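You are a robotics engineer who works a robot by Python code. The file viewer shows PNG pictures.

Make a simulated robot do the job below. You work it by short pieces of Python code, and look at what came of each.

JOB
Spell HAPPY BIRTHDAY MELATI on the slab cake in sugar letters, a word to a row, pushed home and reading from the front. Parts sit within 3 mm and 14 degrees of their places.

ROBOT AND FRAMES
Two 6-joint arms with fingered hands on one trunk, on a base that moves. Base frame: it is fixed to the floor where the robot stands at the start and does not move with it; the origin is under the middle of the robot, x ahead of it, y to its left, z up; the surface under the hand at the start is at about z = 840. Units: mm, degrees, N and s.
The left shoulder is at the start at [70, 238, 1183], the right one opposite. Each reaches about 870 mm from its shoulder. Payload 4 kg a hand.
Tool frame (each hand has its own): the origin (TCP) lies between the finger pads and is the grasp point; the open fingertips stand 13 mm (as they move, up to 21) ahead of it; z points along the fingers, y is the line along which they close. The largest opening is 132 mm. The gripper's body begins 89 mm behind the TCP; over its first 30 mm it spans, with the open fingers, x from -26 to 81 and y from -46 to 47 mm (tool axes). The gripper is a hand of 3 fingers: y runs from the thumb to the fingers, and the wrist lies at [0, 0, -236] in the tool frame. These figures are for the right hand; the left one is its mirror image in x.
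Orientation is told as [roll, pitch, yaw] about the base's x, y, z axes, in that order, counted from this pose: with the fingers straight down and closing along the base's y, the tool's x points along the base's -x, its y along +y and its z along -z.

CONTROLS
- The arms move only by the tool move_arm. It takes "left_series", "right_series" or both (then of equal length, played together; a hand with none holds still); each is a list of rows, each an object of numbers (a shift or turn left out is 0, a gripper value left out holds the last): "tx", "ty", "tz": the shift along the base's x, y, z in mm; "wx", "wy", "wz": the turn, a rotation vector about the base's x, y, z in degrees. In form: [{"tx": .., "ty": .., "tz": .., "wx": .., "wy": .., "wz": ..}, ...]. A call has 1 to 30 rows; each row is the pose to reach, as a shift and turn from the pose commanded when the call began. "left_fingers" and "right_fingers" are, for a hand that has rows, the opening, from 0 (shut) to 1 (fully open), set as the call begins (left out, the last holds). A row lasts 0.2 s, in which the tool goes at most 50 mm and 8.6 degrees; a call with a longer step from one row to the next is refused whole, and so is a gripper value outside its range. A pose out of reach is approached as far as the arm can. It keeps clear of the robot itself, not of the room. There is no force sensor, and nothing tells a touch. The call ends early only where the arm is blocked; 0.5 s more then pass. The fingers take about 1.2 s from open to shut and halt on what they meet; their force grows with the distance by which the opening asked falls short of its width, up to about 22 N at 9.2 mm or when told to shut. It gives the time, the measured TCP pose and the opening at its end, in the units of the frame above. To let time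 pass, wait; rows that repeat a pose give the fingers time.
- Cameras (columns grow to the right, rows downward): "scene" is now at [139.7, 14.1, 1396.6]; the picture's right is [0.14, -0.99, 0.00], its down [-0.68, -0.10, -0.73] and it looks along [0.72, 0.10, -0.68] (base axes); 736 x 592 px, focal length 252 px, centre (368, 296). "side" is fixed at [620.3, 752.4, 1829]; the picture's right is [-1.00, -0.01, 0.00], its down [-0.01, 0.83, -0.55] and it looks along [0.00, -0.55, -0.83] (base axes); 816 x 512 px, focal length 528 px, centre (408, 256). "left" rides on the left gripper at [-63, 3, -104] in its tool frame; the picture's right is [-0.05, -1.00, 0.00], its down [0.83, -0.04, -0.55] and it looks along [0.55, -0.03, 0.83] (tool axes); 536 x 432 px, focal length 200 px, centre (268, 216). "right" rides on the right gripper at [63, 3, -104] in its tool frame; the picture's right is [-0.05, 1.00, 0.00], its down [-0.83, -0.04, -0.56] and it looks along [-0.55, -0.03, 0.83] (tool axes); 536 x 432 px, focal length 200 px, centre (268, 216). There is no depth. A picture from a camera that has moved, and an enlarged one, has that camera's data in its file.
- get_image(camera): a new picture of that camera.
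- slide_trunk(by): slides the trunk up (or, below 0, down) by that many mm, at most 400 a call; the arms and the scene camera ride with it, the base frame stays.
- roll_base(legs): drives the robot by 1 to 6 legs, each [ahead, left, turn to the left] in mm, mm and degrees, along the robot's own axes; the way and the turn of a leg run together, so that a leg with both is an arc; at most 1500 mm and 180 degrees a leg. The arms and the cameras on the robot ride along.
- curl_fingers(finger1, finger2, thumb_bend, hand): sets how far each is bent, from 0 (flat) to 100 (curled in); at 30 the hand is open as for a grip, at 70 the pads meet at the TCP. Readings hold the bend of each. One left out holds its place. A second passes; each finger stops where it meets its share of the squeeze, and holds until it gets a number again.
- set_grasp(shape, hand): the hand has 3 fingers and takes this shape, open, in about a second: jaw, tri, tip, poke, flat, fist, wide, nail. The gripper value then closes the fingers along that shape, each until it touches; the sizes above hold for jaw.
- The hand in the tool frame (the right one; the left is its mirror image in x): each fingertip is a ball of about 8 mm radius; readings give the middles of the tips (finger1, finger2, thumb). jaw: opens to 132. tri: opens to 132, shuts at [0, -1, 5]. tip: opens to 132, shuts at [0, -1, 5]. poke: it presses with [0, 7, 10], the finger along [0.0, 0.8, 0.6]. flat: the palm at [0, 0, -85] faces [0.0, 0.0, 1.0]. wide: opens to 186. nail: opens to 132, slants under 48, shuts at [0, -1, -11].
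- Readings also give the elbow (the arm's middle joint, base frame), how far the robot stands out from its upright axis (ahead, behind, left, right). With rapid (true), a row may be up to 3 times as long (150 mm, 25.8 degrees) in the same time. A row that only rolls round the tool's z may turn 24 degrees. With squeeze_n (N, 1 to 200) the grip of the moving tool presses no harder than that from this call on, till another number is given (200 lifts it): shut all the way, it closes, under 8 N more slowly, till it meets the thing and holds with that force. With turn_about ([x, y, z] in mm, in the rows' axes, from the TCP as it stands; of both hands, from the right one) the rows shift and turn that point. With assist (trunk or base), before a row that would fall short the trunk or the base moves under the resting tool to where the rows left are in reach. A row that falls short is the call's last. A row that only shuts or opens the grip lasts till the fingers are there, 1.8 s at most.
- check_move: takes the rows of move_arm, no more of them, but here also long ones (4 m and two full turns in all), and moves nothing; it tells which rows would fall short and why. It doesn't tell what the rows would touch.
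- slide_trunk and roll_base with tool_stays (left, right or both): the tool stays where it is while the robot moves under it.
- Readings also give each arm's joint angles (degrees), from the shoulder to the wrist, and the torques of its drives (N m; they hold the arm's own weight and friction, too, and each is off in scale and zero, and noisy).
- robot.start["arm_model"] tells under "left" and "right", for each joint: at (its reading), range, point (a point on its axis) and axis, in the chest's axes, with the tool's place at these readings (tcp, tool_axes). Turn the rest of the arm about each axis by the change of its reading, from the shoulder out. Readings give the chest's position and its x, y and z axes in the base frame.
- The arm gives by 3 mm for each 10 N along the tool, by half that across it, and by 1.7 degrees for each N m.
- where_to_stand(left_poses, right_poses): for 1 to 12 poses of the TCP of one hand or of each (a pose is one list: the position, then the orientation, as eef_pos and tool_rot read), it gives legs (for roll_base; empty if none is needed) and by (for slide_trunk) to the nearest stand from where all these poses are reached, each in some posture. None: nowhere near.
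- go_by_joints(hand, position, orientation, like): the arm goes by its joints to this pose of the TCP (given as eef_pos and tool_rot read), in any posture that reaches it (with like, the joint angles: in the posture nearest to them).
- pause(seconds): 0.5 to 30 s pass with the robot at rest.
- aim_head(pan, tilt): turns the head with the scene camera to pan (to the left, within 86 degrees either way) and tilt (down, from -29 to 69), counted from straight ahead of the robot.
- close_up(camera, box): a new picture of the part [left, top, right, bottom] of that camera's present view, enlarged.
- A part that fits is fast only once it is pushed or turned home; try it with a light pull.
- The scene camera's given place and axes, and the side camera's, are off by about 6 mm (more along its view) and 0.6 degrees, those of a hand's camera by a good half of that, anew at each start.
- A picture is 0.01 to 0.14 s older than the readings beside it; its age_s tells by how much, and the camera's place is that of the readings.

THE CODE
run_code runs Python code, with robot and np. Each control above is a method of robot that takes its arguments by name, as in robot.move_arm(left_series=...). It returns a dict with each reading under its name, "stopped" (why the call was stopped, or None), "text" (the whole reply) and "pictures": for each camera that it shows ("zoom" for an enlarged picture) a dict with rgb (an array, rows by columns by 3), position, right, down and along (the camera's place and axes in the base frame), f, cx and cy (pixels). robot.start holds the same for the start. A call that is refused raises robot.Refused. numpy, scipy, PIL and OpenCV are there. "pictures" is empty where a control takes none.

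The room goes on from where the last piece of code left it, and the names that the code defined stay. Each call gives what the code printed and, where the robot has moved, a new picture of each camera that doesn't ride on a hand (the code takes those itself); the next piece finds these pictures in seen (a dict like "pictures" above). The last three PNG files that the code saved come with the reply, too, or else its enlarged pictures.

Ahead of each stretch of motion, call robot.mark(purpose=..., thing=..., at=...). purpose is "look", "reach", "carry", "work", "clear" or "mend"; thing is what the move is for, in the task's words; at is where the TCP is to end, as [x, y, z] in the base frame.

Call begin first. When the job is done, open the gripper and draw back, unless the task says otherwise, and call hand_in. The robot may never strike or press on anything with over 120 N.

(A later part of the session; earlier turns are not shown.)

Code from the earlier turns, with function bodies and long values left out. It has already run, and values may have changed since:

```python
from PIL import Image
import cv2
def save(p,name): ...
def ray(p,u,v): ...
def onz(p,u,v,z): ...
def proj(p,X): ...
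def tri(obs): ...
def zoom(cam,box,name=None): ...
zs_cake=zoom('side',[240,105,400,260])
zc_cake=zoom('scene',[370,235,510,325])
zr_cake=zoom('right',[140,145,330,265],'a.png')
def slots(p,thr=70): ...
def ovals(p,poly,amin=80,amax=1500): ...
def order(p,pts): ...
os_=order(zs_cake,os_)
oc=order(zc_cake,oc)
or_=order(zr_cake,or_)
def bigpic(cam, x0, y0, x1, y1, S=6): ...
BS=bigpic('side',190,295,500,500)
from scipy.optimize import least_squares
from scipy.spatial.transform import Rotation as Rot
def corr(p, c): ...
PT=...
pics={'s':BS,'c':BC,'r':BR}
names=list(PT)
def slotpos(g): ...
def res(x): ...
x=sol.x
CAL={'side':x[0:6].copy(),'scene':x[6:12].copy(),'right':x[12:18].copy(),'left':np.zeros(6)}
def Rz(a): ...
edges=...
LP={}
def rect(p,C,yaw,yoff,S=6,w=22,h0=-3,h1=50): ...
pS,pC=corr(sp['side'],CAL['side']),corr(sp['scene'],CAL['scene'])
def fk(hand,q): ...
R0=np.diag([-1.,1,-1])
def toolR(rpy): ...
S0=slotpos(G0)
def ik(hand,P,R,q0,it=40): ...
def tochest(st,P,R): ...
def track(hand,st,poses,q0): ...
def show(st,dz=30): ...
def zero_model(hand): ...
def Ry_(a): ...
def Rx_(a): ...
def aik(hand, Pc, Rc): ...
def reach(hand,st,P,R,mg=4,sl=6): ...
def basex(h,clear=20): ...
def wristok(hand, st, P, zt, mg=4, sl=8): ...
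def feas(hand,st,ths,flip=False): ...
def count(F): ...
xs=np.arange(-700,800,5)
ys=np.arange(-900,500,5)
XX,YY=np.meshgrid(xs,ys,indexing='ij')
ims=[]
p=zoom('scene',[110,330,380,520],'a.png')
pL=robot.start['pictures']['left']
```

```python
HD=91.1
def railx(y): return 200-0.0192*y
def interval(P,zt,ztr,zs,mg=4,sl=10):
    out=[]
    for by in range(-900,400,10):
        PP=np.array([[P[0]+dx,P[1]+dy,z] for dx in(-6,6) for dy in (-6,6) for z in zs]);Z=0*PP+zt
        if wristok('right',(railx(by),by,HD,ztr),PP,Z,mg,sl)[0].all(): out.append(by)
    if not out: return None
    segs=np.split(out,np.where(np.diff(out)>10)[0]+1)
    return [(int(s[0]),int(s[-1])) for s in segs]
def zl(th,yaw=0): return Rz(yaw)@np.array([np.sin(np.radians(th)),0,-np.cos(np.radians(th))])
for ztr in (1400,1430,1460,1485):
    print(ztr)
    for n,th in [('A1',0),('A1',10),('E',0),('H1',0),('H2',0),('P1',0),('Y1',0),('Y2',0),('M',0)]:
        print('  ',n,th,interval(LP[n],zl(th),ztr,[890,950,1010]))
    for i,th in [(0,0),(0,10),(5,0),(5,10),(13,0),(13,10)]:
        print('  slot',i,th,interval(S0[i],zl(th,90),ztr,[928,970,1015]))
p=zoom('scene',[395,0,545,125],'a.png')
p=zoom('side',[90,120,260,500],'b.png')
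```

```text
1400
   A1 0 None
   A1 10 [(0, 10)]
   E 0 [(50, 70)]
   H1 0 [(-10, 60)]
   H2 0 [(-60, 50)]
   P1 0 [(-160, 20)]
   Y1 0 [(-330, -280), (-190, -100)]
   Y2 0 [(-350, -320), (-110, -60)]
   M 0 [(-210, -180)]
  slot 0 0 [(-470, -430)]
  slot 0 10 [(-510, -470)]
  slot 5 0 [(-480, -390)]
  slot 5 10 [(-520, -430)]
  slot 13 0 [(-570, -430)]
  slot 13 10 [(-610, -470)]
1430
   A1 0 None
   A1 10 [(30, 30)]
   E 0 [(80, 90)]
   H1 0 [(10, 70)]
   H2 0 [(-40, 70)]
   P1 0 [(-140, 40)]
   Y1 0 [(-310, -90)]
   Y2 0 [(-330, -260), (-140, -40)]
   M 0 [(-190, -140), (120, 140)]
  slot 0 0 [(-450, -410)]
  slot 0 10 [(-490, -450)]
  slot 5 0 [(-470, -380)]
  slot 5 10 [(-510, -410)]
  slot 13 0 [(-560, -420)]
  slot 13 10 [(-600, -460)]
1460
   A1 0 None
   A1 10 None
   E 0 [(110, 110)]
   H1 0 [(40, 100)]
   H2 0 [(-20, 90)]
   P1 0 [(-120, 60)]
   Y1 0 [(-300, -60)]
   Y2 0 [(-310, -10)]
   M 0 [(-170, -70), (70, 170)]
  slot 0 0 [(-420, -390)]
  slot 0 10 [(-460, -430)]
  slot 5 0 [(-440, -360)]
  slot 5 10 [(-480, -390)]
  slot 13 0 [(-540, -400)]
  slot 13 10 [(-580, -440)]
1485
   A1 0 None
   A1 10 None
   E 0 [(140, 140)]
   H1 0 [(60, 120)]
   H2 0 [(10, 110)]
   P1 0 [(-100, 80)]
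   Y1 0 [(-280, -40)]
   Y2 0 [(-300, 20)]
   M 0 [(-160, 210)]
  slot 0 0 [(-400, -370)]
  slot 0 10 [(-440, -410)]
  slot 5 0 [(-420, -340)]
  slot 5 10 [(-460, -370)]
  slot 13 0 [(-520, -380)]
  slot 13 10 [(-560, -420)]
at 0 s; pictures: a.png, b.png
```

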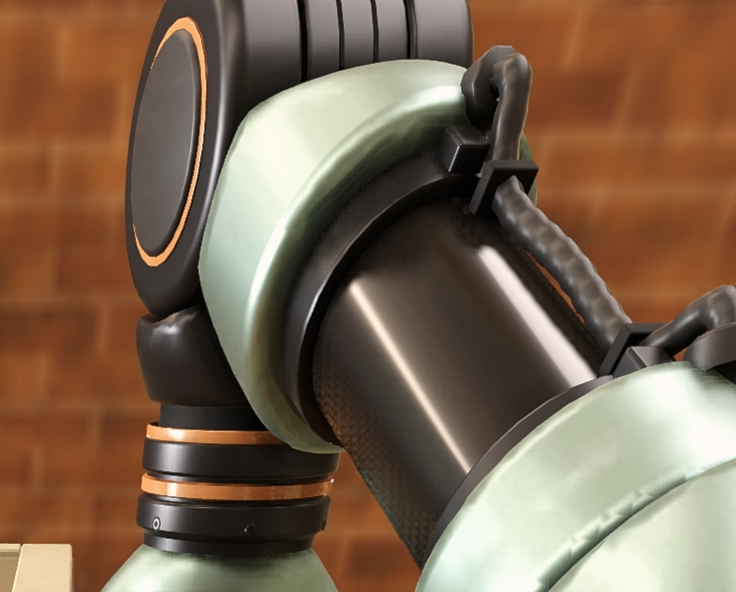

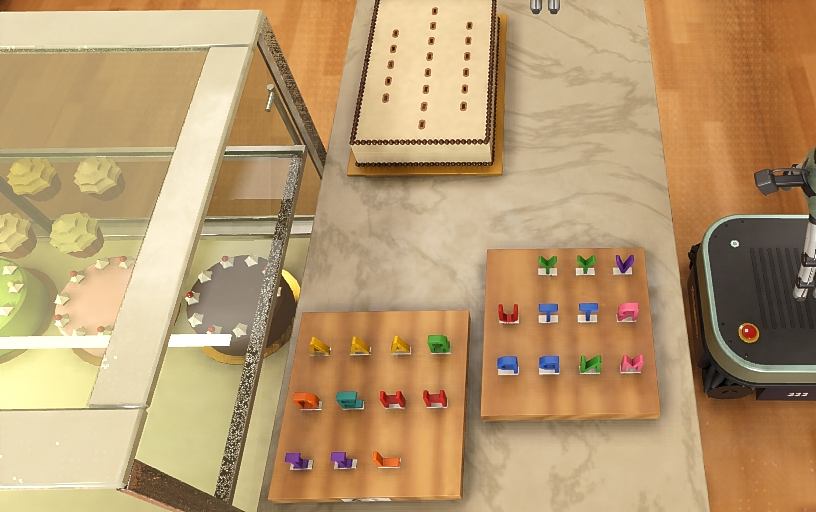

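```python
def Rtool(yaw,th=0):
    # lean th about the closing axis: the fingers point away from the camera's side
    return Rz(yaw)@Rot.from_euler('y',-th,degrees=True).as_matrix()@R0
print(Rtool(0,20)[:,2],Rtool(90,20)[:,2])
def sols(st,P,R):
    Pc,Rc=tochest(st,P,R);return [(q,m,s) for q,m,s in aik('right',Pc,Rc) if q[1]<90 and q[5]<0]
for ztr in (1430,1460):
  print('trunk',ztr)
  for n,yaw,th in [('A1',0,15),('A1',0,20),('A1',0,25),('E',0,0),('E',0,10),('H1',0,0),('H2',0,0),('P1',0,0),('P1',180,0),('Y2',180,0),('Y2',0,0),('M',180,0),('R',180,0)]:
    iv=interval(LP[n],Rtool(yaw,th)[:,2],ztr,[888,930,975],mg=3,sl=8)
    if not iv: print(n,th,None);continue
    by=np.mean(iv[0]);print(n,yaw,th,iv,[ (q.round(0),round(m),round(s)) for q,m,s in sols((railx(by),by,HD,ztr),LP[n]+[0,0,30],Rtool(yaw,th))])
  for i,yaw,th in [(0,90,0),(0,-90,0),(0,90,20),(5,90,0),(5,90,20),(13,90,0),(13,-90,0)]:
    iv=interval(S0[i],Rtool(yaw,th)[:,2],ztr,[922,970,1025],mg=3,sl=8)
    by=np.mean(iv[0]);print('slot',i,yaw,th,iv,[ (q.round(0),round(m),round(s)) for q,m,s in sols((railx(by),by,HD,ztr),S0[i]+[0,0,30],Rtool(yaw,th))])
```

```text
[ 0.34  0.   -0.94] [ 0.    0.34 -0.94]
trunk 1430
A1 0 15 [(0, 50)] [(array([  7.,  52.,   0.,  48.,  42., -65., -27.]), 50, 34)]
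A1 0 20 [(-20, 50)] [(array([  7.,  51.,   0.,  52.,  34., -64., -22.]), 51, 40)]
A1 0 25 [(-30, 50)] [(array([  6.,  49.,   0.,  55.,  27., -63., -17.]), 52, 46)]
E 0 0 [(80, 120)] [(array([  7.,  54.,   0.,  49.,  57., -73., -33.]), 42, 35)]
E 0 10 [(30, 110)] [(array([  8.,  50.,   0.,  55.,  42., -71., -23.]), 44, 47)]
H1 0 0 [(10, 100)] [(array([  9.,  48.,   0.,  57.,  49., -77., -24.]), 38, 50)]
H2 0 0 [(-40, 90)] [(array([ 11.,  43.,   0.,  64.,  43., -81., -17.]), 34, 67)]
P1 0 0 [(-140, 60)] [(array([  9.,  34.,   0.,  76.,  33., -88.,  -6.]), 27, 101)]
P1 180 0 [(-140, 60)] [(array([  9.,  34.,   0.,  76.,  33., -88., 174.]), 27, 101)]
Y2 180 0 [(-330, -10)] [(array([   3.,   22.,    0.,   93.,   22.,  -95., -178.]), 20, 155)]
Y2 0 0 [(-330, -10)] [(array([  3.,  22.,   0.,  93.,  22., -95.,   2.]), 20, 155)]
M 180 0 [(-190, 190)] [(array([  -1.,   13.,    0.,  100.,   14.,  -98., -177.]), 17, 182)]
R 180 0 [(-270, 110)] [(array([   0.,   13.,    0.,   99.,   13.,  -98., -177.]), 17, 178)]
slot 0 90 0 [(-450, -420)] [(array([  14.,   54.,    0.,   48.,   53.,  -79., -123.]), 36, 33)]
slot 0 -90 0 [(-450, -420)] [(array([ 14.,  54.,   0.,  48.,  53., -79.,  57.]), 36, 33)]
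slot 0 90 20 [(-520, -490)] [(array([  12.,   54.,    0.,   48.,   67.,  -60., -127.]), 55, 34)]
slot 5 90 0 [(-460, -380)] [(array([  15.,   49.,    0.,   59.,   47.,  -83., -112.]), 32, 55)]
slot 5 90 20 [(-540, -450)] [(array([  13.,   48.,    0.,   58.,   55.,  -63., -115.]), 52, 53)]
slot 13 90 0 [(-560, -420)] [(array([  16.,   42.,    0.,   67.,   40.,  -88., -104.]), 27, 74)]
slot 13 -90 0 [(-560, -420)] [(array([ 16.,  42.,   0.,  67.,  40., -88.,  76.]), 27, 74)]
trunk 1460
A1 0 15 [(40, 80)] [(array([  1.,  52.,   0.,  48.,  45., -59., -27.]), 56, 34)]
A1 0 20 [(10, 80)] [(array([  2.,  50.,   0.,  50.,  36., -59., -22.]), 56, 38)]
A1 0 25 [(0, 80)] [(array([  1.,  49.,   0.,  54.,  28., -58., -16.]), 57, 44)]
E 0 0 [(110, 150)] [(array([  2.,  53.,   0.,  48.,  59., -68., -34.]), 47, 33)]
E 0 10 [(60, 130)] [(array([  4.,  49.,   0.,  53.,  43., -66., -24.]), 49, 43)]
H1 0 0 [(40, 130)] [(array([  4.,  48.,   0.,  57.,  52., -72., -24.]), 43, 51)]
H2 0 0 [(-20, 120)] [(array([  6.,  43.,   0.,  64.,  44., -77., -17.]), 38, 66)]
P1 0 0 [(-120, 90)] [(array([  5.,  34.,   0.,  76.,  34., -83.,  -7.]), 32, 101)]
P1 180 0 [(-120, 90)] [(array([  5.,  34.,   0.,  76.,  34., -83., 173.]), 32, 101)]
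Y2 180 0 [(-310, 30)] [(array([  -3.,   22.,    0.,   93.,   22.,  -90., -178.]), 25, 158)]
Y2 0 0 [(-310, 30)] [(array([ -3.,  22.,   0.,  93.,  22., -90.,   2.]), 25, 158)]
M 180 0 [(-180, 250)] [(array([  -7.,   14.,    0.,  101.,   14.,  -93., -176.]), 22, 187)]
R 180 0 [(-250, 170)] [(array([  -7.,   14.,    0.,  101.,   14.,  -93., -176.]), 22, 187)]
slot 0 90 0 [(-420, -400)] [(array([   9.,   54.,    0.,   47.,   56.,  -74., -124.]), 41, 32)]
slot 0 -90 0 [(-420, -400)] [(array([  9.,  54.,   0.,  47.,  56., -74.,  56.]), 41, 32)]
slot 0 90 20 [(-490, -470)] [(array([   7.,   53.,    0.,   47.,   70.,  -56., -130.]), 59, 32)]
slot 5 90 0 [(-440, -360)] [(array([  11.,   48.,    0.,   58.,   48.,  -79., -113.]), 36, 53)]
slot 5 90 20 [(-510, -430)] [(array([   8.,   48.,    0.,   58.,   58.,  -59., -116.]), 56, 53)]
slot 13 90 0 [(-540, -400)] [(array([  12.,   42.,    0.,   66.,   41.,  -84., -105.]), 31, 73)]
slot 13 -90 0 [(-540, -400)] [(array([ 12.,  42.,   0.,  66.,  41., -84.,  75.]), 31, 73)]
at 0 s; pictures: none, as the robot has not moved
```

```python
LOG=[]
def upd(r,show=True):
    global ST
    ST=r;LOG.append({k:v for k,v in r.items() if k!='pictures'})
    if show: print('t',r['time'],'stop',r['stopped'],'P',r['right_eef_pos'],r['right_tool_rot'],'w',r['right_gripper_width'],'base',r['robot x, y, heading'],'chest',r['chest position'],'q',r['right_joint angles'])
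    return r
robot.mark(purpose='reach',thing='letter H',at=[763,468,980])
upd(robot.slide_trunk(by=263))
upd(robot.roll_base(legs=[[102,-56,91.3],[10,-90,0]]))
print(ST['text'])
```

```text
t 3.6 stop None P [622.1, -23.9, 1453.0] [-0.1, 0.2, 0.0] w 132.0 base [-0.9, 2.7, -0.2] chest [4.4, 2.3, 1445.2] q [113.0, -19.4, 0.0, 2.1, 8.1, -113.8, -68.8]
t 9.2 stop None P [219.3, 663.1, 1454.6] [0.2, 0.2, 90.2] w 132.0 base [188.0, 41.0, 90.4] chest [195.0, 44.0, 1445.9] q [112.6, -19.4, 0.0, 3.0, 8.0, -114.2, -68.7]
time: 9.2
left_eef_pos: [-132.2, 354.1, 1347.6]
left_tool_rot: [0.3, 0.1, 90.3]
left_gripper_width: 131.6
left_shape: jaw
left_bend: [30.0, 30.0, 30.0]
left_fingertips: [[-12.3, 75.4, 5.1], [11.7, 73.8, 4.9], [-0.7, -74.4, 3.1]]
left_joint angles: [15.2, 128.3, 0.0, 136.5, -51.5, 75.4, -53.9]
left_joint torques: [3.45, 6.88, -0.38, -2.89, -0.07, 0.03, 0.04]
left_elbow: [-301.1, 84.1, 1645.4]
right_eef_pos: [219.3, 663.1, 1454.6]
right_tool_rot: [0.2, 0.2, 90.2]
right_gripper_width: 132.0
right_shape: jaw
right_bend: [30.0, 30.0, 30.0]
right_fingertips: [[12.0, 73.8, 4.8], [-12.4, 74.4, 4.8], [0.5, -74.9, 3.2]]
right_joint angles: [112.6, -19.4, 0.0, 3.0, 8.0, -114.2, -68.7]
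right_joint torques: [16.2, 2.11, 2.33, 4.15, 0.34, 0.27, 0.34]
right_elbow: [318.9, 377.6, 1590.4]
trunk travel left (down, up): [-892.0, 48.0]
robot x, y, heading: [188.0, 41.0, 90.4]
stands out: [672.0, 268.0, 564.0, 313.0]
chest position: [195.0, 44.0, 1445.9]
chest axes: [[-0.0053, 1.0, -0.0029], [-1.0, -0.0053, 0.0039], [0.0039, 0.0029, 1.0]]
head pan, tilt: [8.1, 42.9]
at 9 s; pictures: scene, side
```

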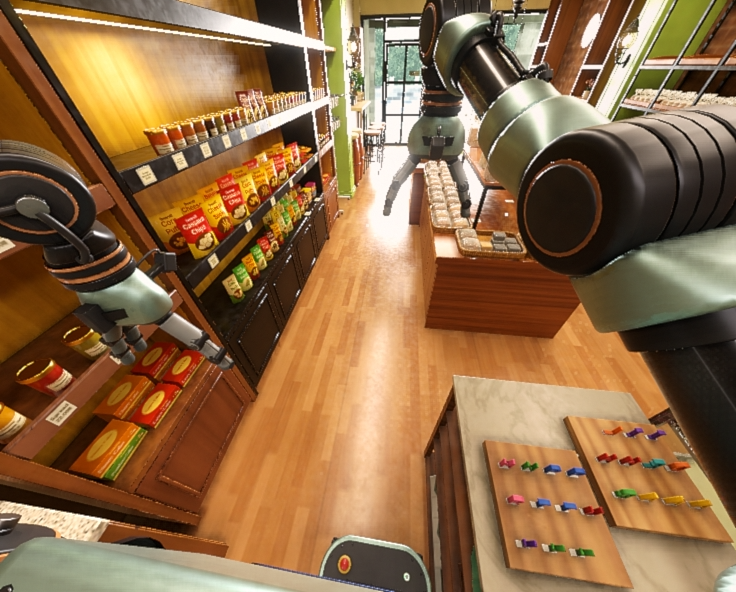

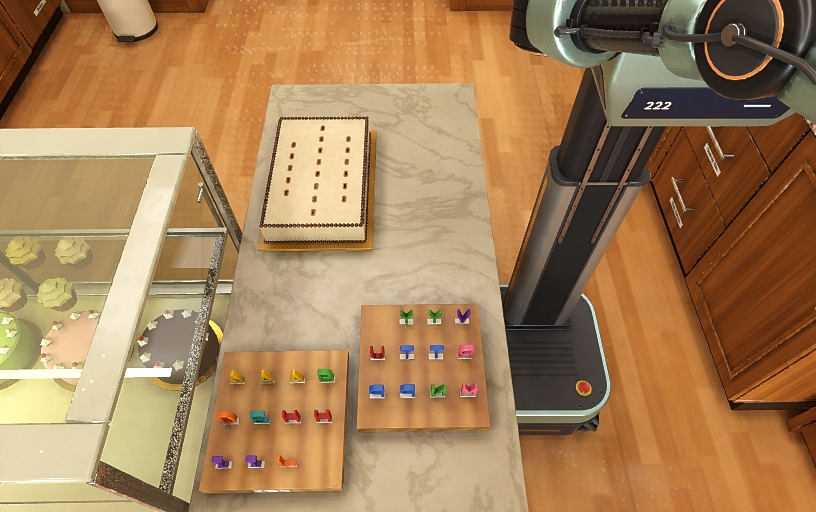

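```python
def stand():
    c=np.array(ST['chest position']);h=np.degrees(np.arctan2(ST['chest axes'][0][1],ST['chest axes'][0][0]))
    b=c-Rz(h)@[4.4,-1.5,0];return (b[0],b[1],h,c[2])
print(stand())
Pt=LP['H2']+[0,0,170]
q=sols(stand(),Pt,Rtool(1.15))[0][0];print(q)
q0=np.array(ST['right_joint angles']);st=stand()
for s in np.linspace(0,1,8): print(Rz(st[2])@fk('right',q0+(q-q0)*s)[0]+[st[0],st[1],st[3]])
upd(robot.go_by_joints(hand='right',position=[float(v) for v in Pt],orientation=[0,0,1.15],like=[float(v) for v in q]))
upd(robot.aim_head(pan=-58,tilt=48))
r=robot.get_image(camera='right');save(r['pictures']['right'],'a.png');print({k:v for k,v in r['pictures']['right'].items() if k!='rgb'}, r.keys())
```

```text
(np.float64(193.52334073953367), np.float64(39.5921119083535), np.float64(90.30366478812601), np.float64(1445.9))
[  4.13  59.4    0.    83.81  59.16 -90.96  -6.17]
[ 218.05  655.51 1457.65]
[ 285.67  712.1  1374.88]
[ 377.33  738.27 1277.55]
[ 482.83  725.31 1181.24]
[ 587.78  676.42 1104.16]
[ 676.72  605.93 1057.75]
[ 736.77  531.59 1040.51]
[ 760.81  464.23 1039.58]
t 14.5 stop None P [763.3, 467.6, 1038.8] [-0.2, 0.2, 1.1] w 132.0 base [189.8, 38.7, 90.1] chest [190.5, 42.4, 1449.1] q [4.4, 59.5, 0.0, 82.0, 59.4, -90.5, -7.6]
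t 16.3 stop None P [763.4, 467.9, 1038.7] [-0.2, 0.3, 1.1] w 132.0 base [189.8, 38.7, 90.1] chest [190.6, 42.7, 1449.1] q [4.5, 59.4, 0.0, 81.9, 59.4, -90.5, -7.6]
{'position': array([ 700.7,  470. , 1143.4]), 'right': array([ 0.03,  1.  , -0.  ]), 'down': array([ 0.83, -0.03,  0.55]), 'along': array([ 0.55, -0.02, -0.83]), 'f': 199.9, 'cx': 268.0, 'cy': 216.0, 'age_s': 0.035} dict_keys(['stopped', 'text', 'taken', 'pictures'])
at 16 s; pictures: scene, side, a.png
```

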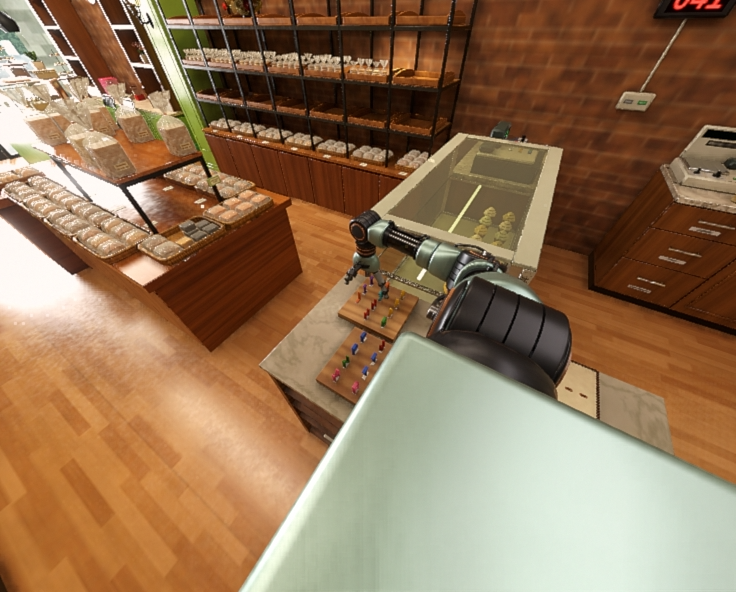

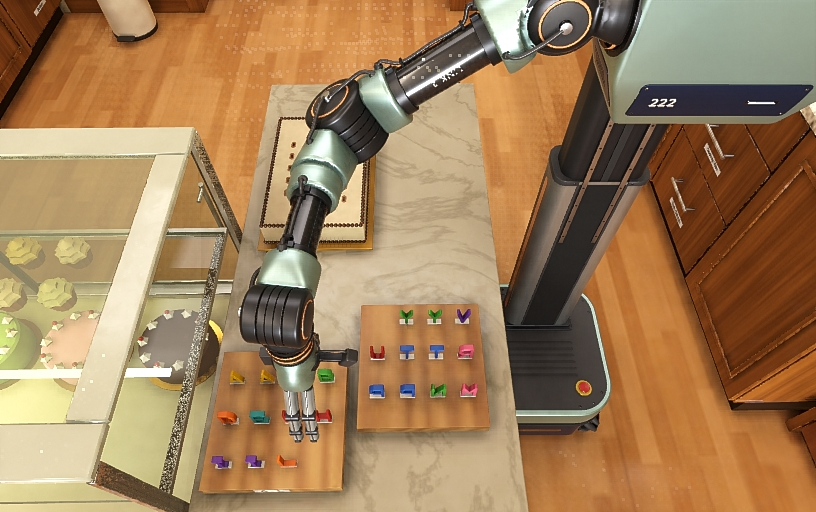

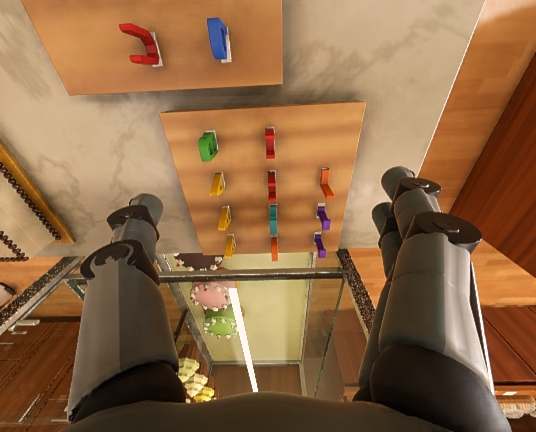

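```python
V1=bigpic('right',40,0,380,270,S=5);save(V1,'a.png')
p=zoom('side',[230,270,366,450],'b.png')
print({k:np.round(v,4).tolist() for k,v in V1.items() if k!='rgb'})
c1=corr(V1,CAL['right'])
XP=dict(zip(names,x[24:].reshape(-1,3)))
for n in ['MY_pm','MY_pp','AL_mm','AL_mp','AL_pm']: print(n,proj(c1,XP[n]))
```

```text
{'position': [700.7, 470.0, 1143.4], 'right': [0.0343, 0.9994, -0.0039], 'down': [0.8342, -0.0265, 0.5508], 'along': [0.5504, -0.0221, -0.8346], 'f': 999.5, 'cx': 1140.0, 'cy': 1080.0, 'age_s': 0.035}
MY_pm [159.24 487.68]
MY_pp [1213.57  428.75]
AL_mm [599.61 573.94]
AL_mp [1628.48  515.7 ]
AL_pm [ 819.89 1277.9 ]
at 16 s; pictures: a.png, b.png
```

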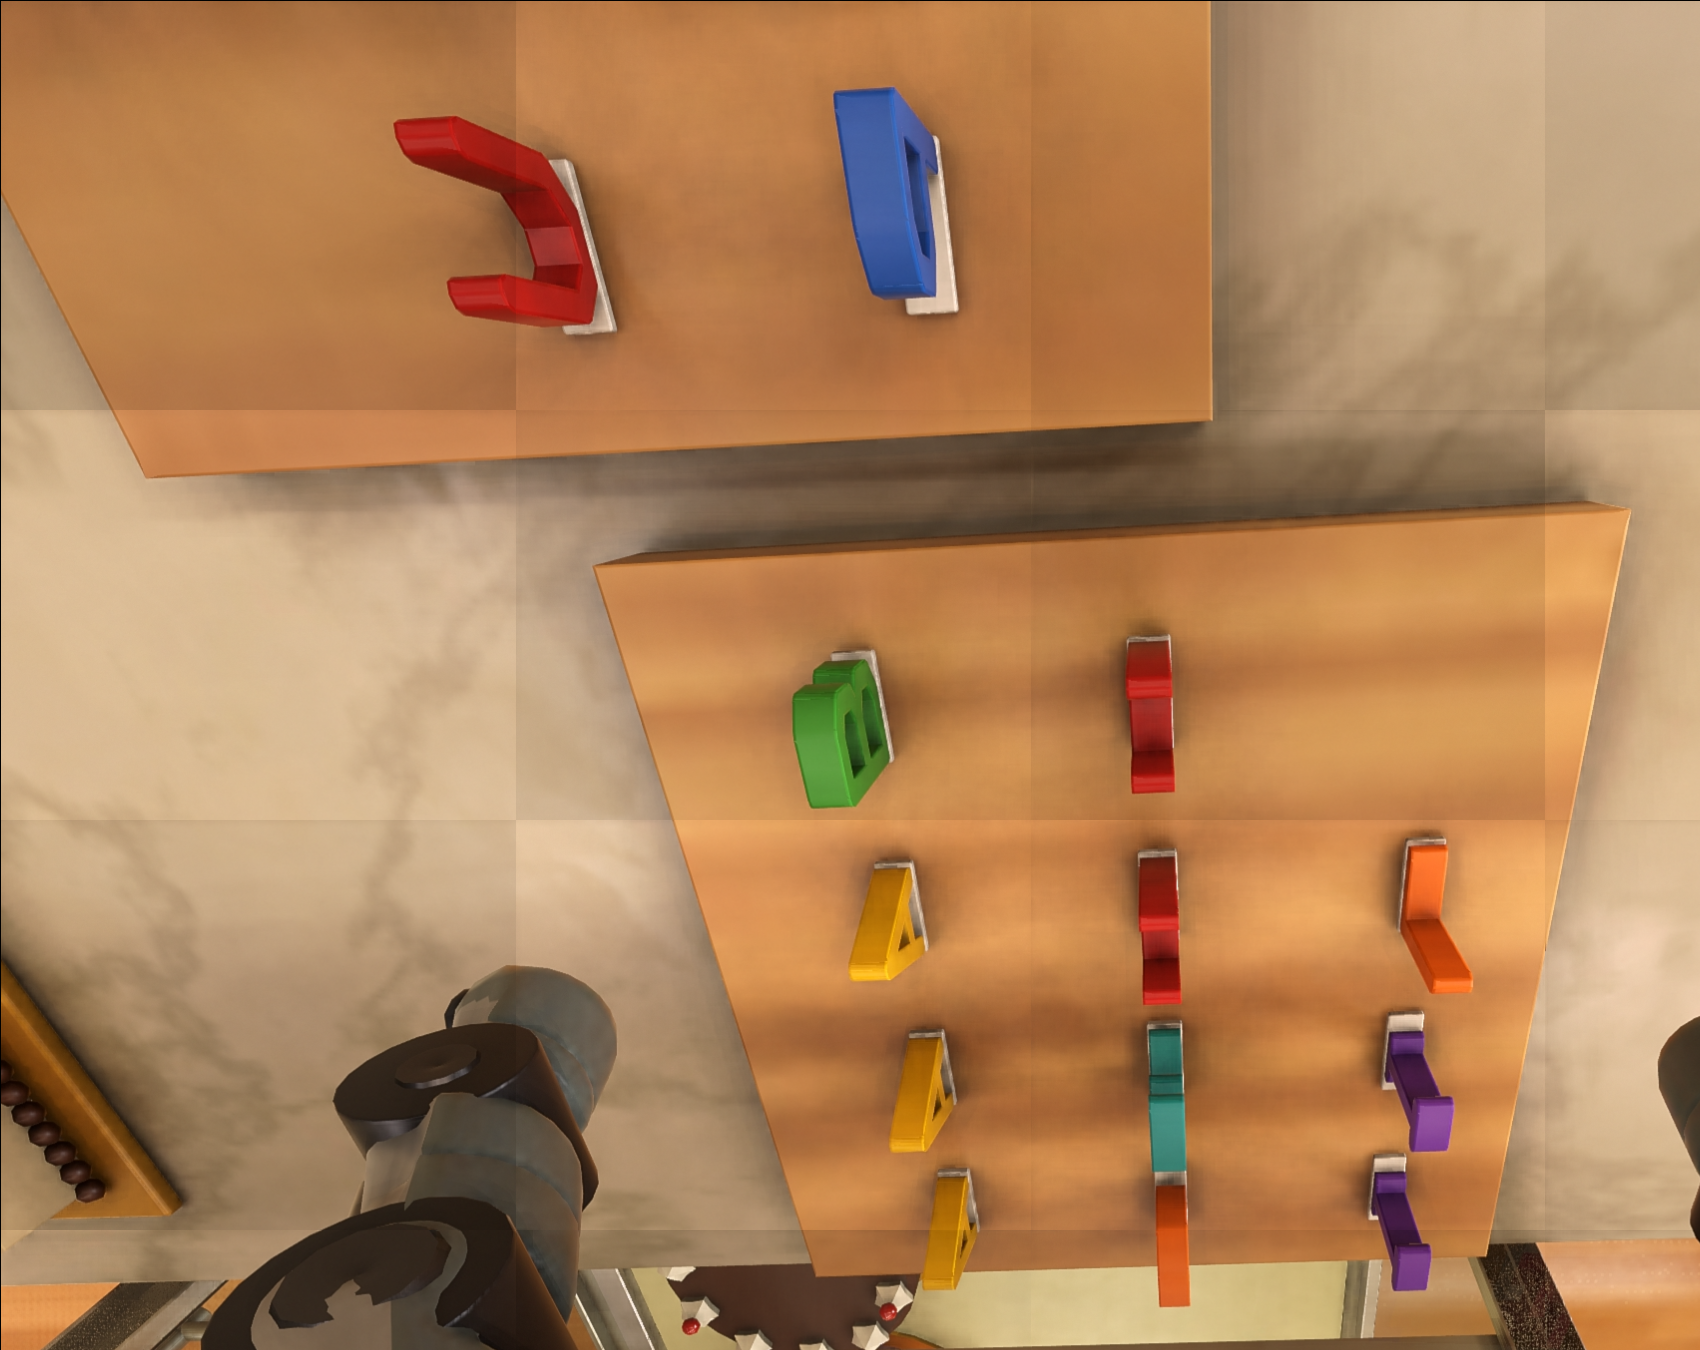

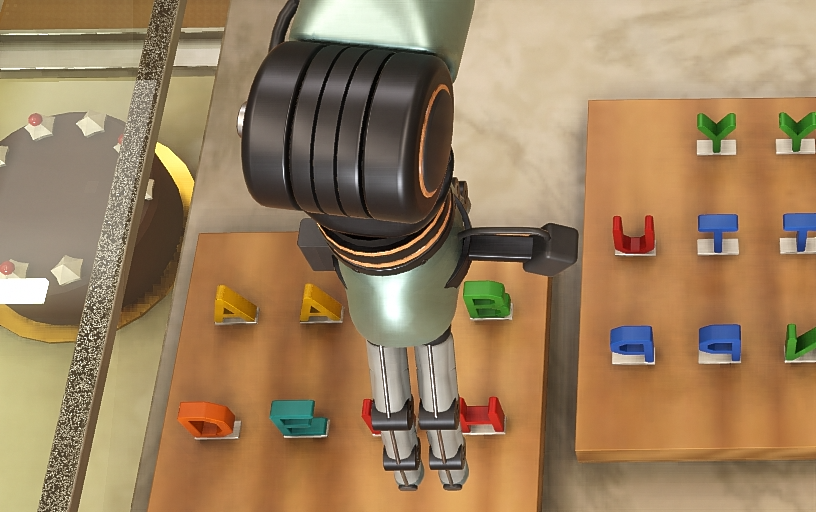

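```python
# boards as rigid rectangles; every hand view gets a small pose error of its own
def boardpts(b,W=240,H=250):
    c=np.array([b[0],b[1],b[2]]);R=Rz(b[3])
    return {k:c+R@[sx*W/2,sy*H/2,0] for k,sx,sy in(('pm',1,-1),('pp',1,1),('mm',-1,-1),('mp',-1,1))}
PT2={k:dict(v) for k,v in PT.items()}
PT2['MY_mp']=dict(s=(1802,787));PT2['AL_pp']=dict(s=(52,1171))
for n,uv in dict(MY_pm=(146,477),MY_pp=(1212,420),AL_mm=(595,567),AL_mp=(1631,510),AL_pm=(817,1276),AL_pp=(1487,1256)).items(): PT2[n]['v1']=uv
pics['v1']=V1
free=[n for n in names if n[2]!='_']
def res2(x):
    C={'s':x[0:6],'c':x[6:12],'r':x[12:18]+x[33:39],'v1':x[12:18]+x[39:45]}; g=x[18:24]; out=[]
    XX=dict(zip(free,x[45:].reshape(-1,3)))
    for pre,b in(('MY_',[x[24],x[25],x[30],x[26]]),('AL_',[x[27],x[28],x[30],x[29]])):
        for k,v in boardpts(b,x[31],x[32]).items(): XX[pre+k]=v
    S=slotpos(g)
    for k,p,o in (('s',zs_cake,os_),('c',zc_cake,oc),('r',zr_cake,or_)):
        out.append((proj(corr(p,C[k]),S)-o).ravel()/0.5)
    cp={k:corr(pics[k],C[k]) for k in pics}
    for n in PT2:
        for k,uv in PT2[n].items(): out.append((proj(cp[k],XX[n])-uv)/(1.2 if 'top' not in n else 4))
    sg=np.array([.7,.7,.7,.15,.15,.15])
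    out+= [C['s']/[4,4,6,.4,.4,.4],C['c']/[4,4,6,.4,.4,.4],x[12:18]/[2,2,3,.25,.25,.25],x[33:39]/sg,x[39:45]/sg,(x[31:33]-[240,250])/0.3]
    return np.concatenate(out)
x0=np.r_[x[:24],586.6,355.7,1.15,847,459.7,1.15,869,240,250,np.zeros(12),np.array([XP[n] for n in free]).ravel()]
s2=least_squares(res2,x0);x2=s2.x
print(np.sqrt(np.mean(s2.fun**2)));print(x2[:18].reshape(3,6));print(x2[18:24],x2[24:33],x2[33:45])
CAL.update(side=x2[0:6].copy(),scene=x2[6:12].copy(),right=x2[12:18].copy());G0=x2[18:24].copy();S0=slotpos(G0)
BD={'MY':[x2[24],x2[25],x2[30],x2[26]],'AL':[x2[27],x2[28],x2[30],x2[29]]}
cS=corr(BS,CAL['side'])
for n,(a,b) in edges.items():
    bd=BD['AL' if n[0]<='L' else 'MY']
    A=onz(cS,*a,bd[2]+3);B=onz(cS,*b,bd[2]+3);P=(A+B)/2+Rz(bd[3])@[0,-5.4,0];P[2]=bd[2]
    print(n,P,Rz(-bd[3])@(P-bd[:3]))
```

```text
0.4966181874688863
[[ 4.24 -1.4   0.67  0.06  0.37  0.02]
 [-5.93  0.89 -2.35  0.58 -0.01  0.48]
 [-1.01  1.3   2.33 -0.04  0.08 -0.4 ]]
[ 826.35 -109.52  909.17    0.84   38.08   66.1 ] [586.48 356.23   1.15 847.16 460.67   1.29 869.22 239.95 250.01] [-0.03  0.28 -0.38  0.06 -0.07 -0.07 -0.09 -0.12  0.5  -0.07  0.1  -0.07]
Y1 [616.46 272.25 869.22] [ 28.29 -84.57   0.  ]
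Y2 [560.4  271.13 869.22] [-27.78 -84.56   0.  ]
V [504.6  270.01 869.22] [-83.59 -84.56   0.  ]
U [670.93 348.29 869.22] [84.27 -9.63  0.  ]
T1 [614.9  347.25 869.22] [28.23 -9.54  0.  ]
T2 [558.78 345.87 869.22] [-27.9  -9.8   0. ]
R [502.75 344.83 869.22] [-83.94  -9.71   0.  ]
P1 [669.48 423.23 869.22] [84.32 65.32  0.  ]
P2 [613.42 421.95 869.22] [28.26 65.17  0.  ]
N [557.29 420.99 869.22] [-27.89  65.33   0.  ]
M [501.37 419.72 869.22] [-83.82  65.18   0.  ]
A1 [932.42 397.72 869.22] [ 83.82 -64.85   0.  ]
A2 [876.39 396.74 869.22] [ 27.78 -64.57   0.  ]
A3 [820.47 395.43 869.22] [-28.16 -64.62   0.  ]
B [764.49 393.79 869.22] [-84.16 -64.99   0.  ]
D [930.65 472.64 869.22] [83.74 10.09  0.  ]
E [874.92 471.43 869.22] [28.   10.14  0.  ]
H1 [818.95 470.23 869.22] [-27.98  10.2    0.  ]
H2 [762.89 469.02 869.22] [-84.06  10.25   0.  ]
I1 [928.93 547.77 869.22] [83.72 85.24  0.  ]
I2 [872.84 546.39 869.22] [27.61 85.13  0.  ]
L [817.07 545.01 869.22] [-28.18  85.01   0.  ]
at 16 s; pictures: none, as the robot has not moved
```

```python
from scipy.spatial.transform import Slerp
LOC={'Y1':(28,-85),'Y2':(-28,-85),'V':(-84,-85),'U':(84,-10),'T1':(28,-10),'T2':(-28,-10),'R':(-84,-10),'P1':(84,65),'P2':(28,65),'N':(-28,65),'M':(-84,65),
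'A1':(84,-65),'A2':(28,-65),'A3':(-28,-65),'B':(-84,-65),'D':(84,10),'E':(28,10),'H1':(-28,10),'H2':(-84,10),'I1':(84,85),'I2':(28,85),'L':(-28,85)}
def bdof(n): return BD['AL' if n[0]<='L' else 'MY']
def setLP():
    for n,(u,v) in LOC.items():
        b=bdof(n);LP[n]=np.array(b[:3])+Rz(b[3])@[u,v,0]
setLP()
def tcp(): return np.array(ST['right_eef_pos'],float),toolR(ST['right_tool_rot'])
def plan(wps,v=42,w=7.5,vend=None):
    # wps: list of (P,R); one flowing path with rounded corners, eased at both ends
    P0,R0_=tcp();Ps=[P0]+[np.array(p,float) for p,_ in wps];Rs=[R0_]+[r for _,r in wps]
    seg=[max(np.linalg.norm(b-a)/v,np.degrees(Rot.from_matrix(rb@ra.T).magnitude())/w,1e-3) for a,b,ra,rb in zip(Ps,Ps[1:],Rs,Rs[1:])]
    T=np.r_[0,np.cumsum(seg)];n=int(np.ceil(T[-1]+1.0))
    sp=np.ones(n)
    if n>2: sp[0]=.6;sp[-1]=.4
    s=np.cumsum(sp)/sp.sum()*T[-1];s[-1]=T[-1]
    sl=Slerp(T,Rot.from_matrix(np.array(Rs)));rows=[]
    for t in s:
        p=np.array([np.interp(t,T,[q[i] for q in Ps]) for i in range(3)])-P0
        rv=np.degrees((sl(t)*Rot.from_matrix(R0_).inv()).as_rotvec())
        rows.append(dict(zip(['tx','ty','tz','wx','wy','wz'],[round(float(a),2) for a in np.r_[p,rv]])))
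    return rows
def move(wps,fingers=None,show=True,check=True,**k):
    kw={a:k.pop(a) for a in ('squeeze_n',) if a in k}
    rows=plan(wps,**k)
    if fingers is not None: kw['right_fingers']=fingers
    return upd(robot.move_arm(right_series=rows,**kw),show)
print(robot.check_move(right_series=plan([(LP['H2']+[0,0,73],Rtool(1.25))]))['text'])
move([(LP['H2']+[0,0,73],Rtool(1.25))],fingers=0.25,v=25)
print(ST['right_fingertips'],ST['right_bend'])
r=robot.get_image(camera='right');save(r['pictures']['right'],'a.png')
p=zoom('right',[200,100,340,230],'b.png')
sc=ST['pictures'].get('scene') or robot.get_image(camera='scene')['pictures']['scene']
u,v=proj(sc,tcp()[0]);p=zoom('scene',[u-61,v-55,u+61,v+43],'c.png')
```

```text
every row is in reach
right fingertips at the last pose, as now bent (base frame): [[749.0, 543.0, 938.0], [773.0, 543.0, 938.0], [764.0, 394.0, 938.0]]
t 17.8 stop None P [762.3, 468.2, 943.1] [0.1, -0.5, 1.6] w 58.1 base [189.8, 38.7, 90.1] chest [190.4, 42.6, 1449.1] q [7.3, 47.2, 0.0, 69.6, 46.8, -83.0, -16.1]
[[11.7, 31.1, 5.7], [-11.6, 30.2, 6.1], [0.0, -42.6, 4.9]] [56.0, 56.0, 50.0]
at 18 s; pictures: scene, side, a.png, b.png, c.png
```

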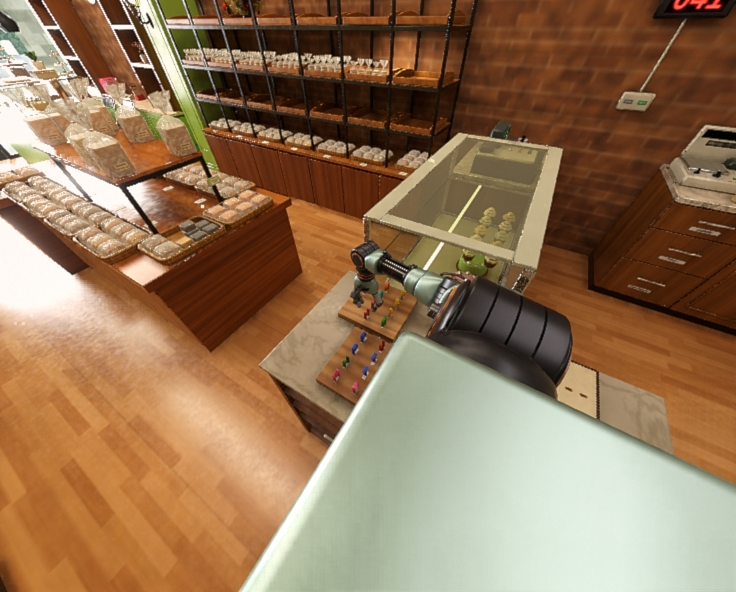

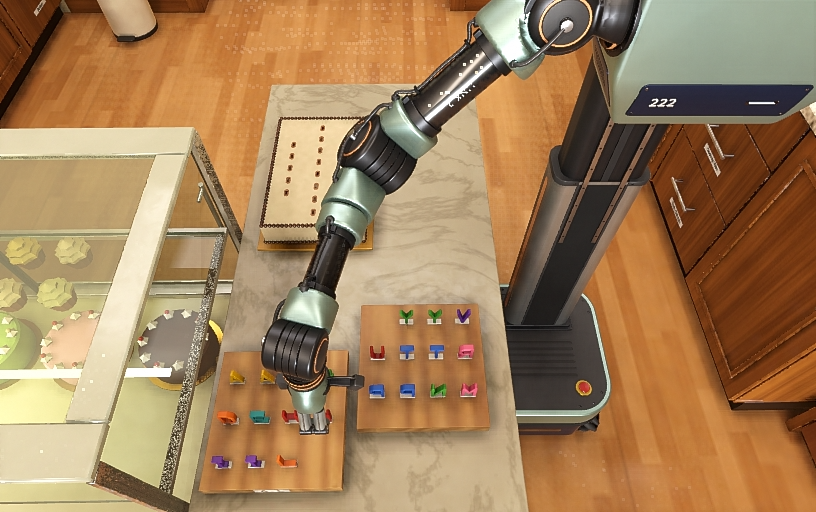

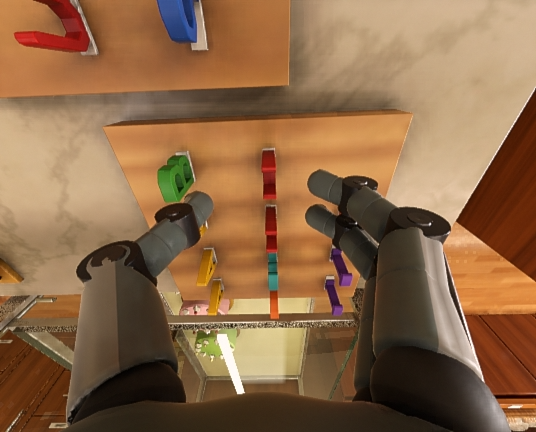

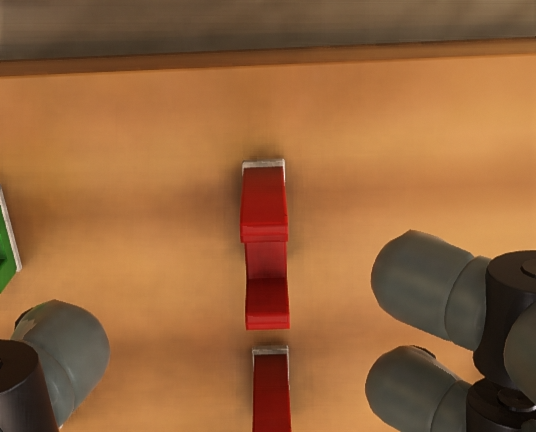

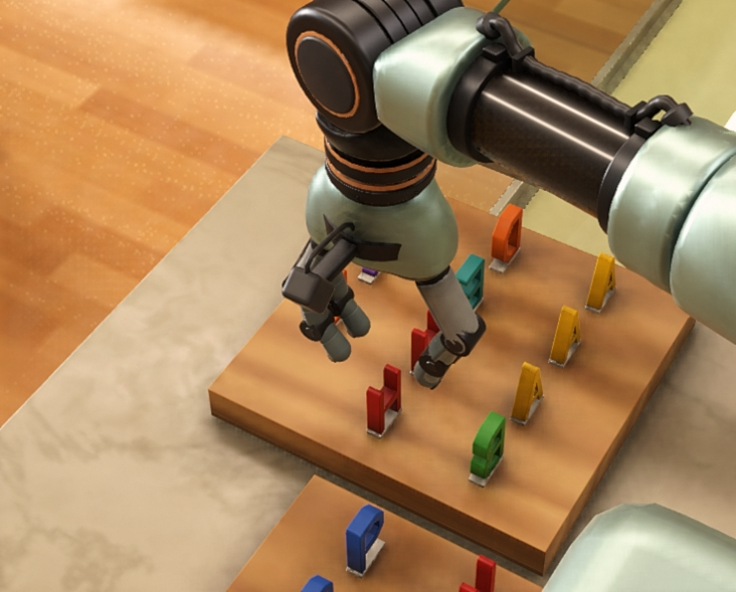

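```python
r=robot.get_image(camera='right');save(r['pictures']['right'],'a.png');print(r['taken'],{k:np.round(v,4).tolist() for k,v in r['pictures']['right'].items() if k!='rgb'})
print(ST['text'])
p=zoom('scene',[u-61,v-55,u+61,v+43],'c.png')
```

```text
{'position': [698.8, 469.6, 1046.6], 'right': [0.0267, 0.9997, 0.0018], 'down': [0.8269, -0.023, 0.562], 'along': [0.5618, -0.0135, -0.8272], 'f': 199.9, 'cx': 268.0, 'cy': 216.0, 'age_s': 0.036}
time: 17.8
left_eef_pos: [-138.7, 352.5, 1346.3]
left_tool_rot: [-0.1, 0.1, 90.3]
left_gripper_width: 131.6
left_shape: jaw
left_bend: [30.0, 30.0, 30.0]
left_fingertips: [[-12.3, 75.4, 5.1], [11.7, 73.8, 4.9], [-0.7, -74.4, 3.1]]
left_joint angles: [14.7, 127.5, 0.0, 136.7, -52.4, 75.3, -53.4]
left_joint torques: [3.3, 6.72, -0.55, -2.5, -0.02, -0.05, -0.05]
left_elbow: [-300.9, 85.5, 1643.9]
right_eef_pos: [762.3, 468.2, 943.1]
right_tool_rot: [0.1, -0.5, 1.6]
right_gripper_width: 58.1
right_shape: jaw
right_bend: [56.0, 56.0, 50.0]
right_fingertips: [[11.7, 31.1, 5.7], [-11.6, 30.2, 6.1], [0.0, -42.6, 4.9]]
right_joint angles: [7.3, 47.2, 0.0, 69.6, 46.8, -83.0, -16.1]
right_joint torques: [6.39, 13.19, 2.1, 2.49, 0.26, 0.3, 0.33]
right_elbow: [660.4, 168.5, 1238.7]
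right joints allow a turn about the tool's z of: [180.0, -150.0]
trunk travel left (down, up): [-892.0, 48.0]
robot x, y, heading: [189.8, 38.7, 90.1]
stands out: [490.0, 268.0, 572.0, 620.0]
chest position: [190.4, 42.6, 1449.1]
chest axes: [[-0.006, 1.0, -0.0015], [-1.0, -0.006, 0.0004], [0.0004, 0.0015, 1.0]]
head pan, tilt: [-58.1, 48.1]
at 18 s; pictures: a.png, c.png
```

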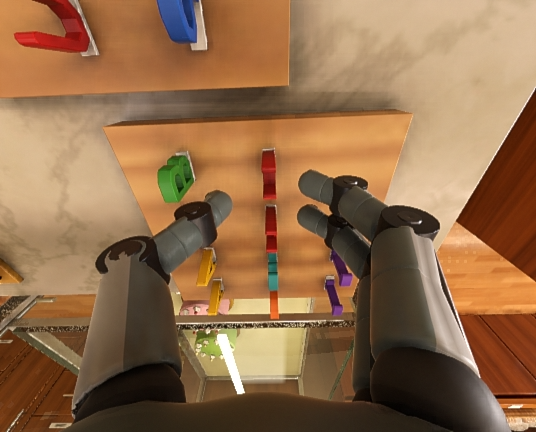

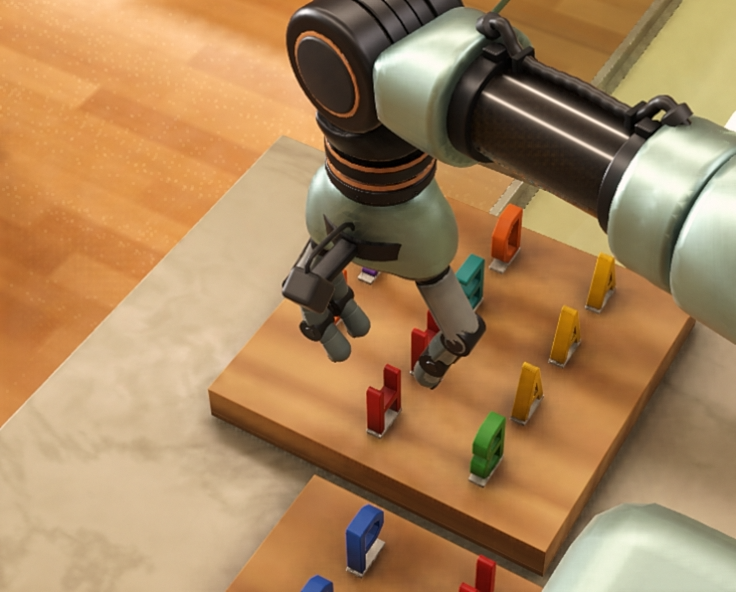

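```python
V2=bigpic('right',90,100,450,290,S=5);save(V2,'a.png')
def totool(p):
    P,R=tcp();q=dict(p);q['position']=R.T@(np.array(p['position'])-P)
    for k in('right','down','along'): q[k]=R.T@p[k]
    return q
t2=totool(V2);print({k:np.round(v,4).tolist() for k,v in t2.items() if k!='rgb'})
t1=robot.start['pictures']['right'];P,R=np.array(robot.start['right_eef_pos']),toolR(robot.start['right_tool_rot']);print(R.T@(t1['position']-P),[np.round(R.T@t1[k],4).tolist() for k in('right','down','along')])
```

```text
{'position': [62.5305, 3.3541, -104.0439], 'right': [-0.0546, 0.9986, 0.0004], 'down': [-0.8308, -0.0451, -0.5549], 'along': [-0.554, -0.0306, 0.832], 'f': 999.5, 'cx': 890.0, 'cy': 580.0, 'age_s': 0.036}
[  62.38    3.92 -104.3 ] [[-0.052, 0.9987, -0.0006], [-0.8311, -0.0436, -0.5545], [-0.5537, -0.0283, 0.8322]]
at 18 s; pictures: a.png
```

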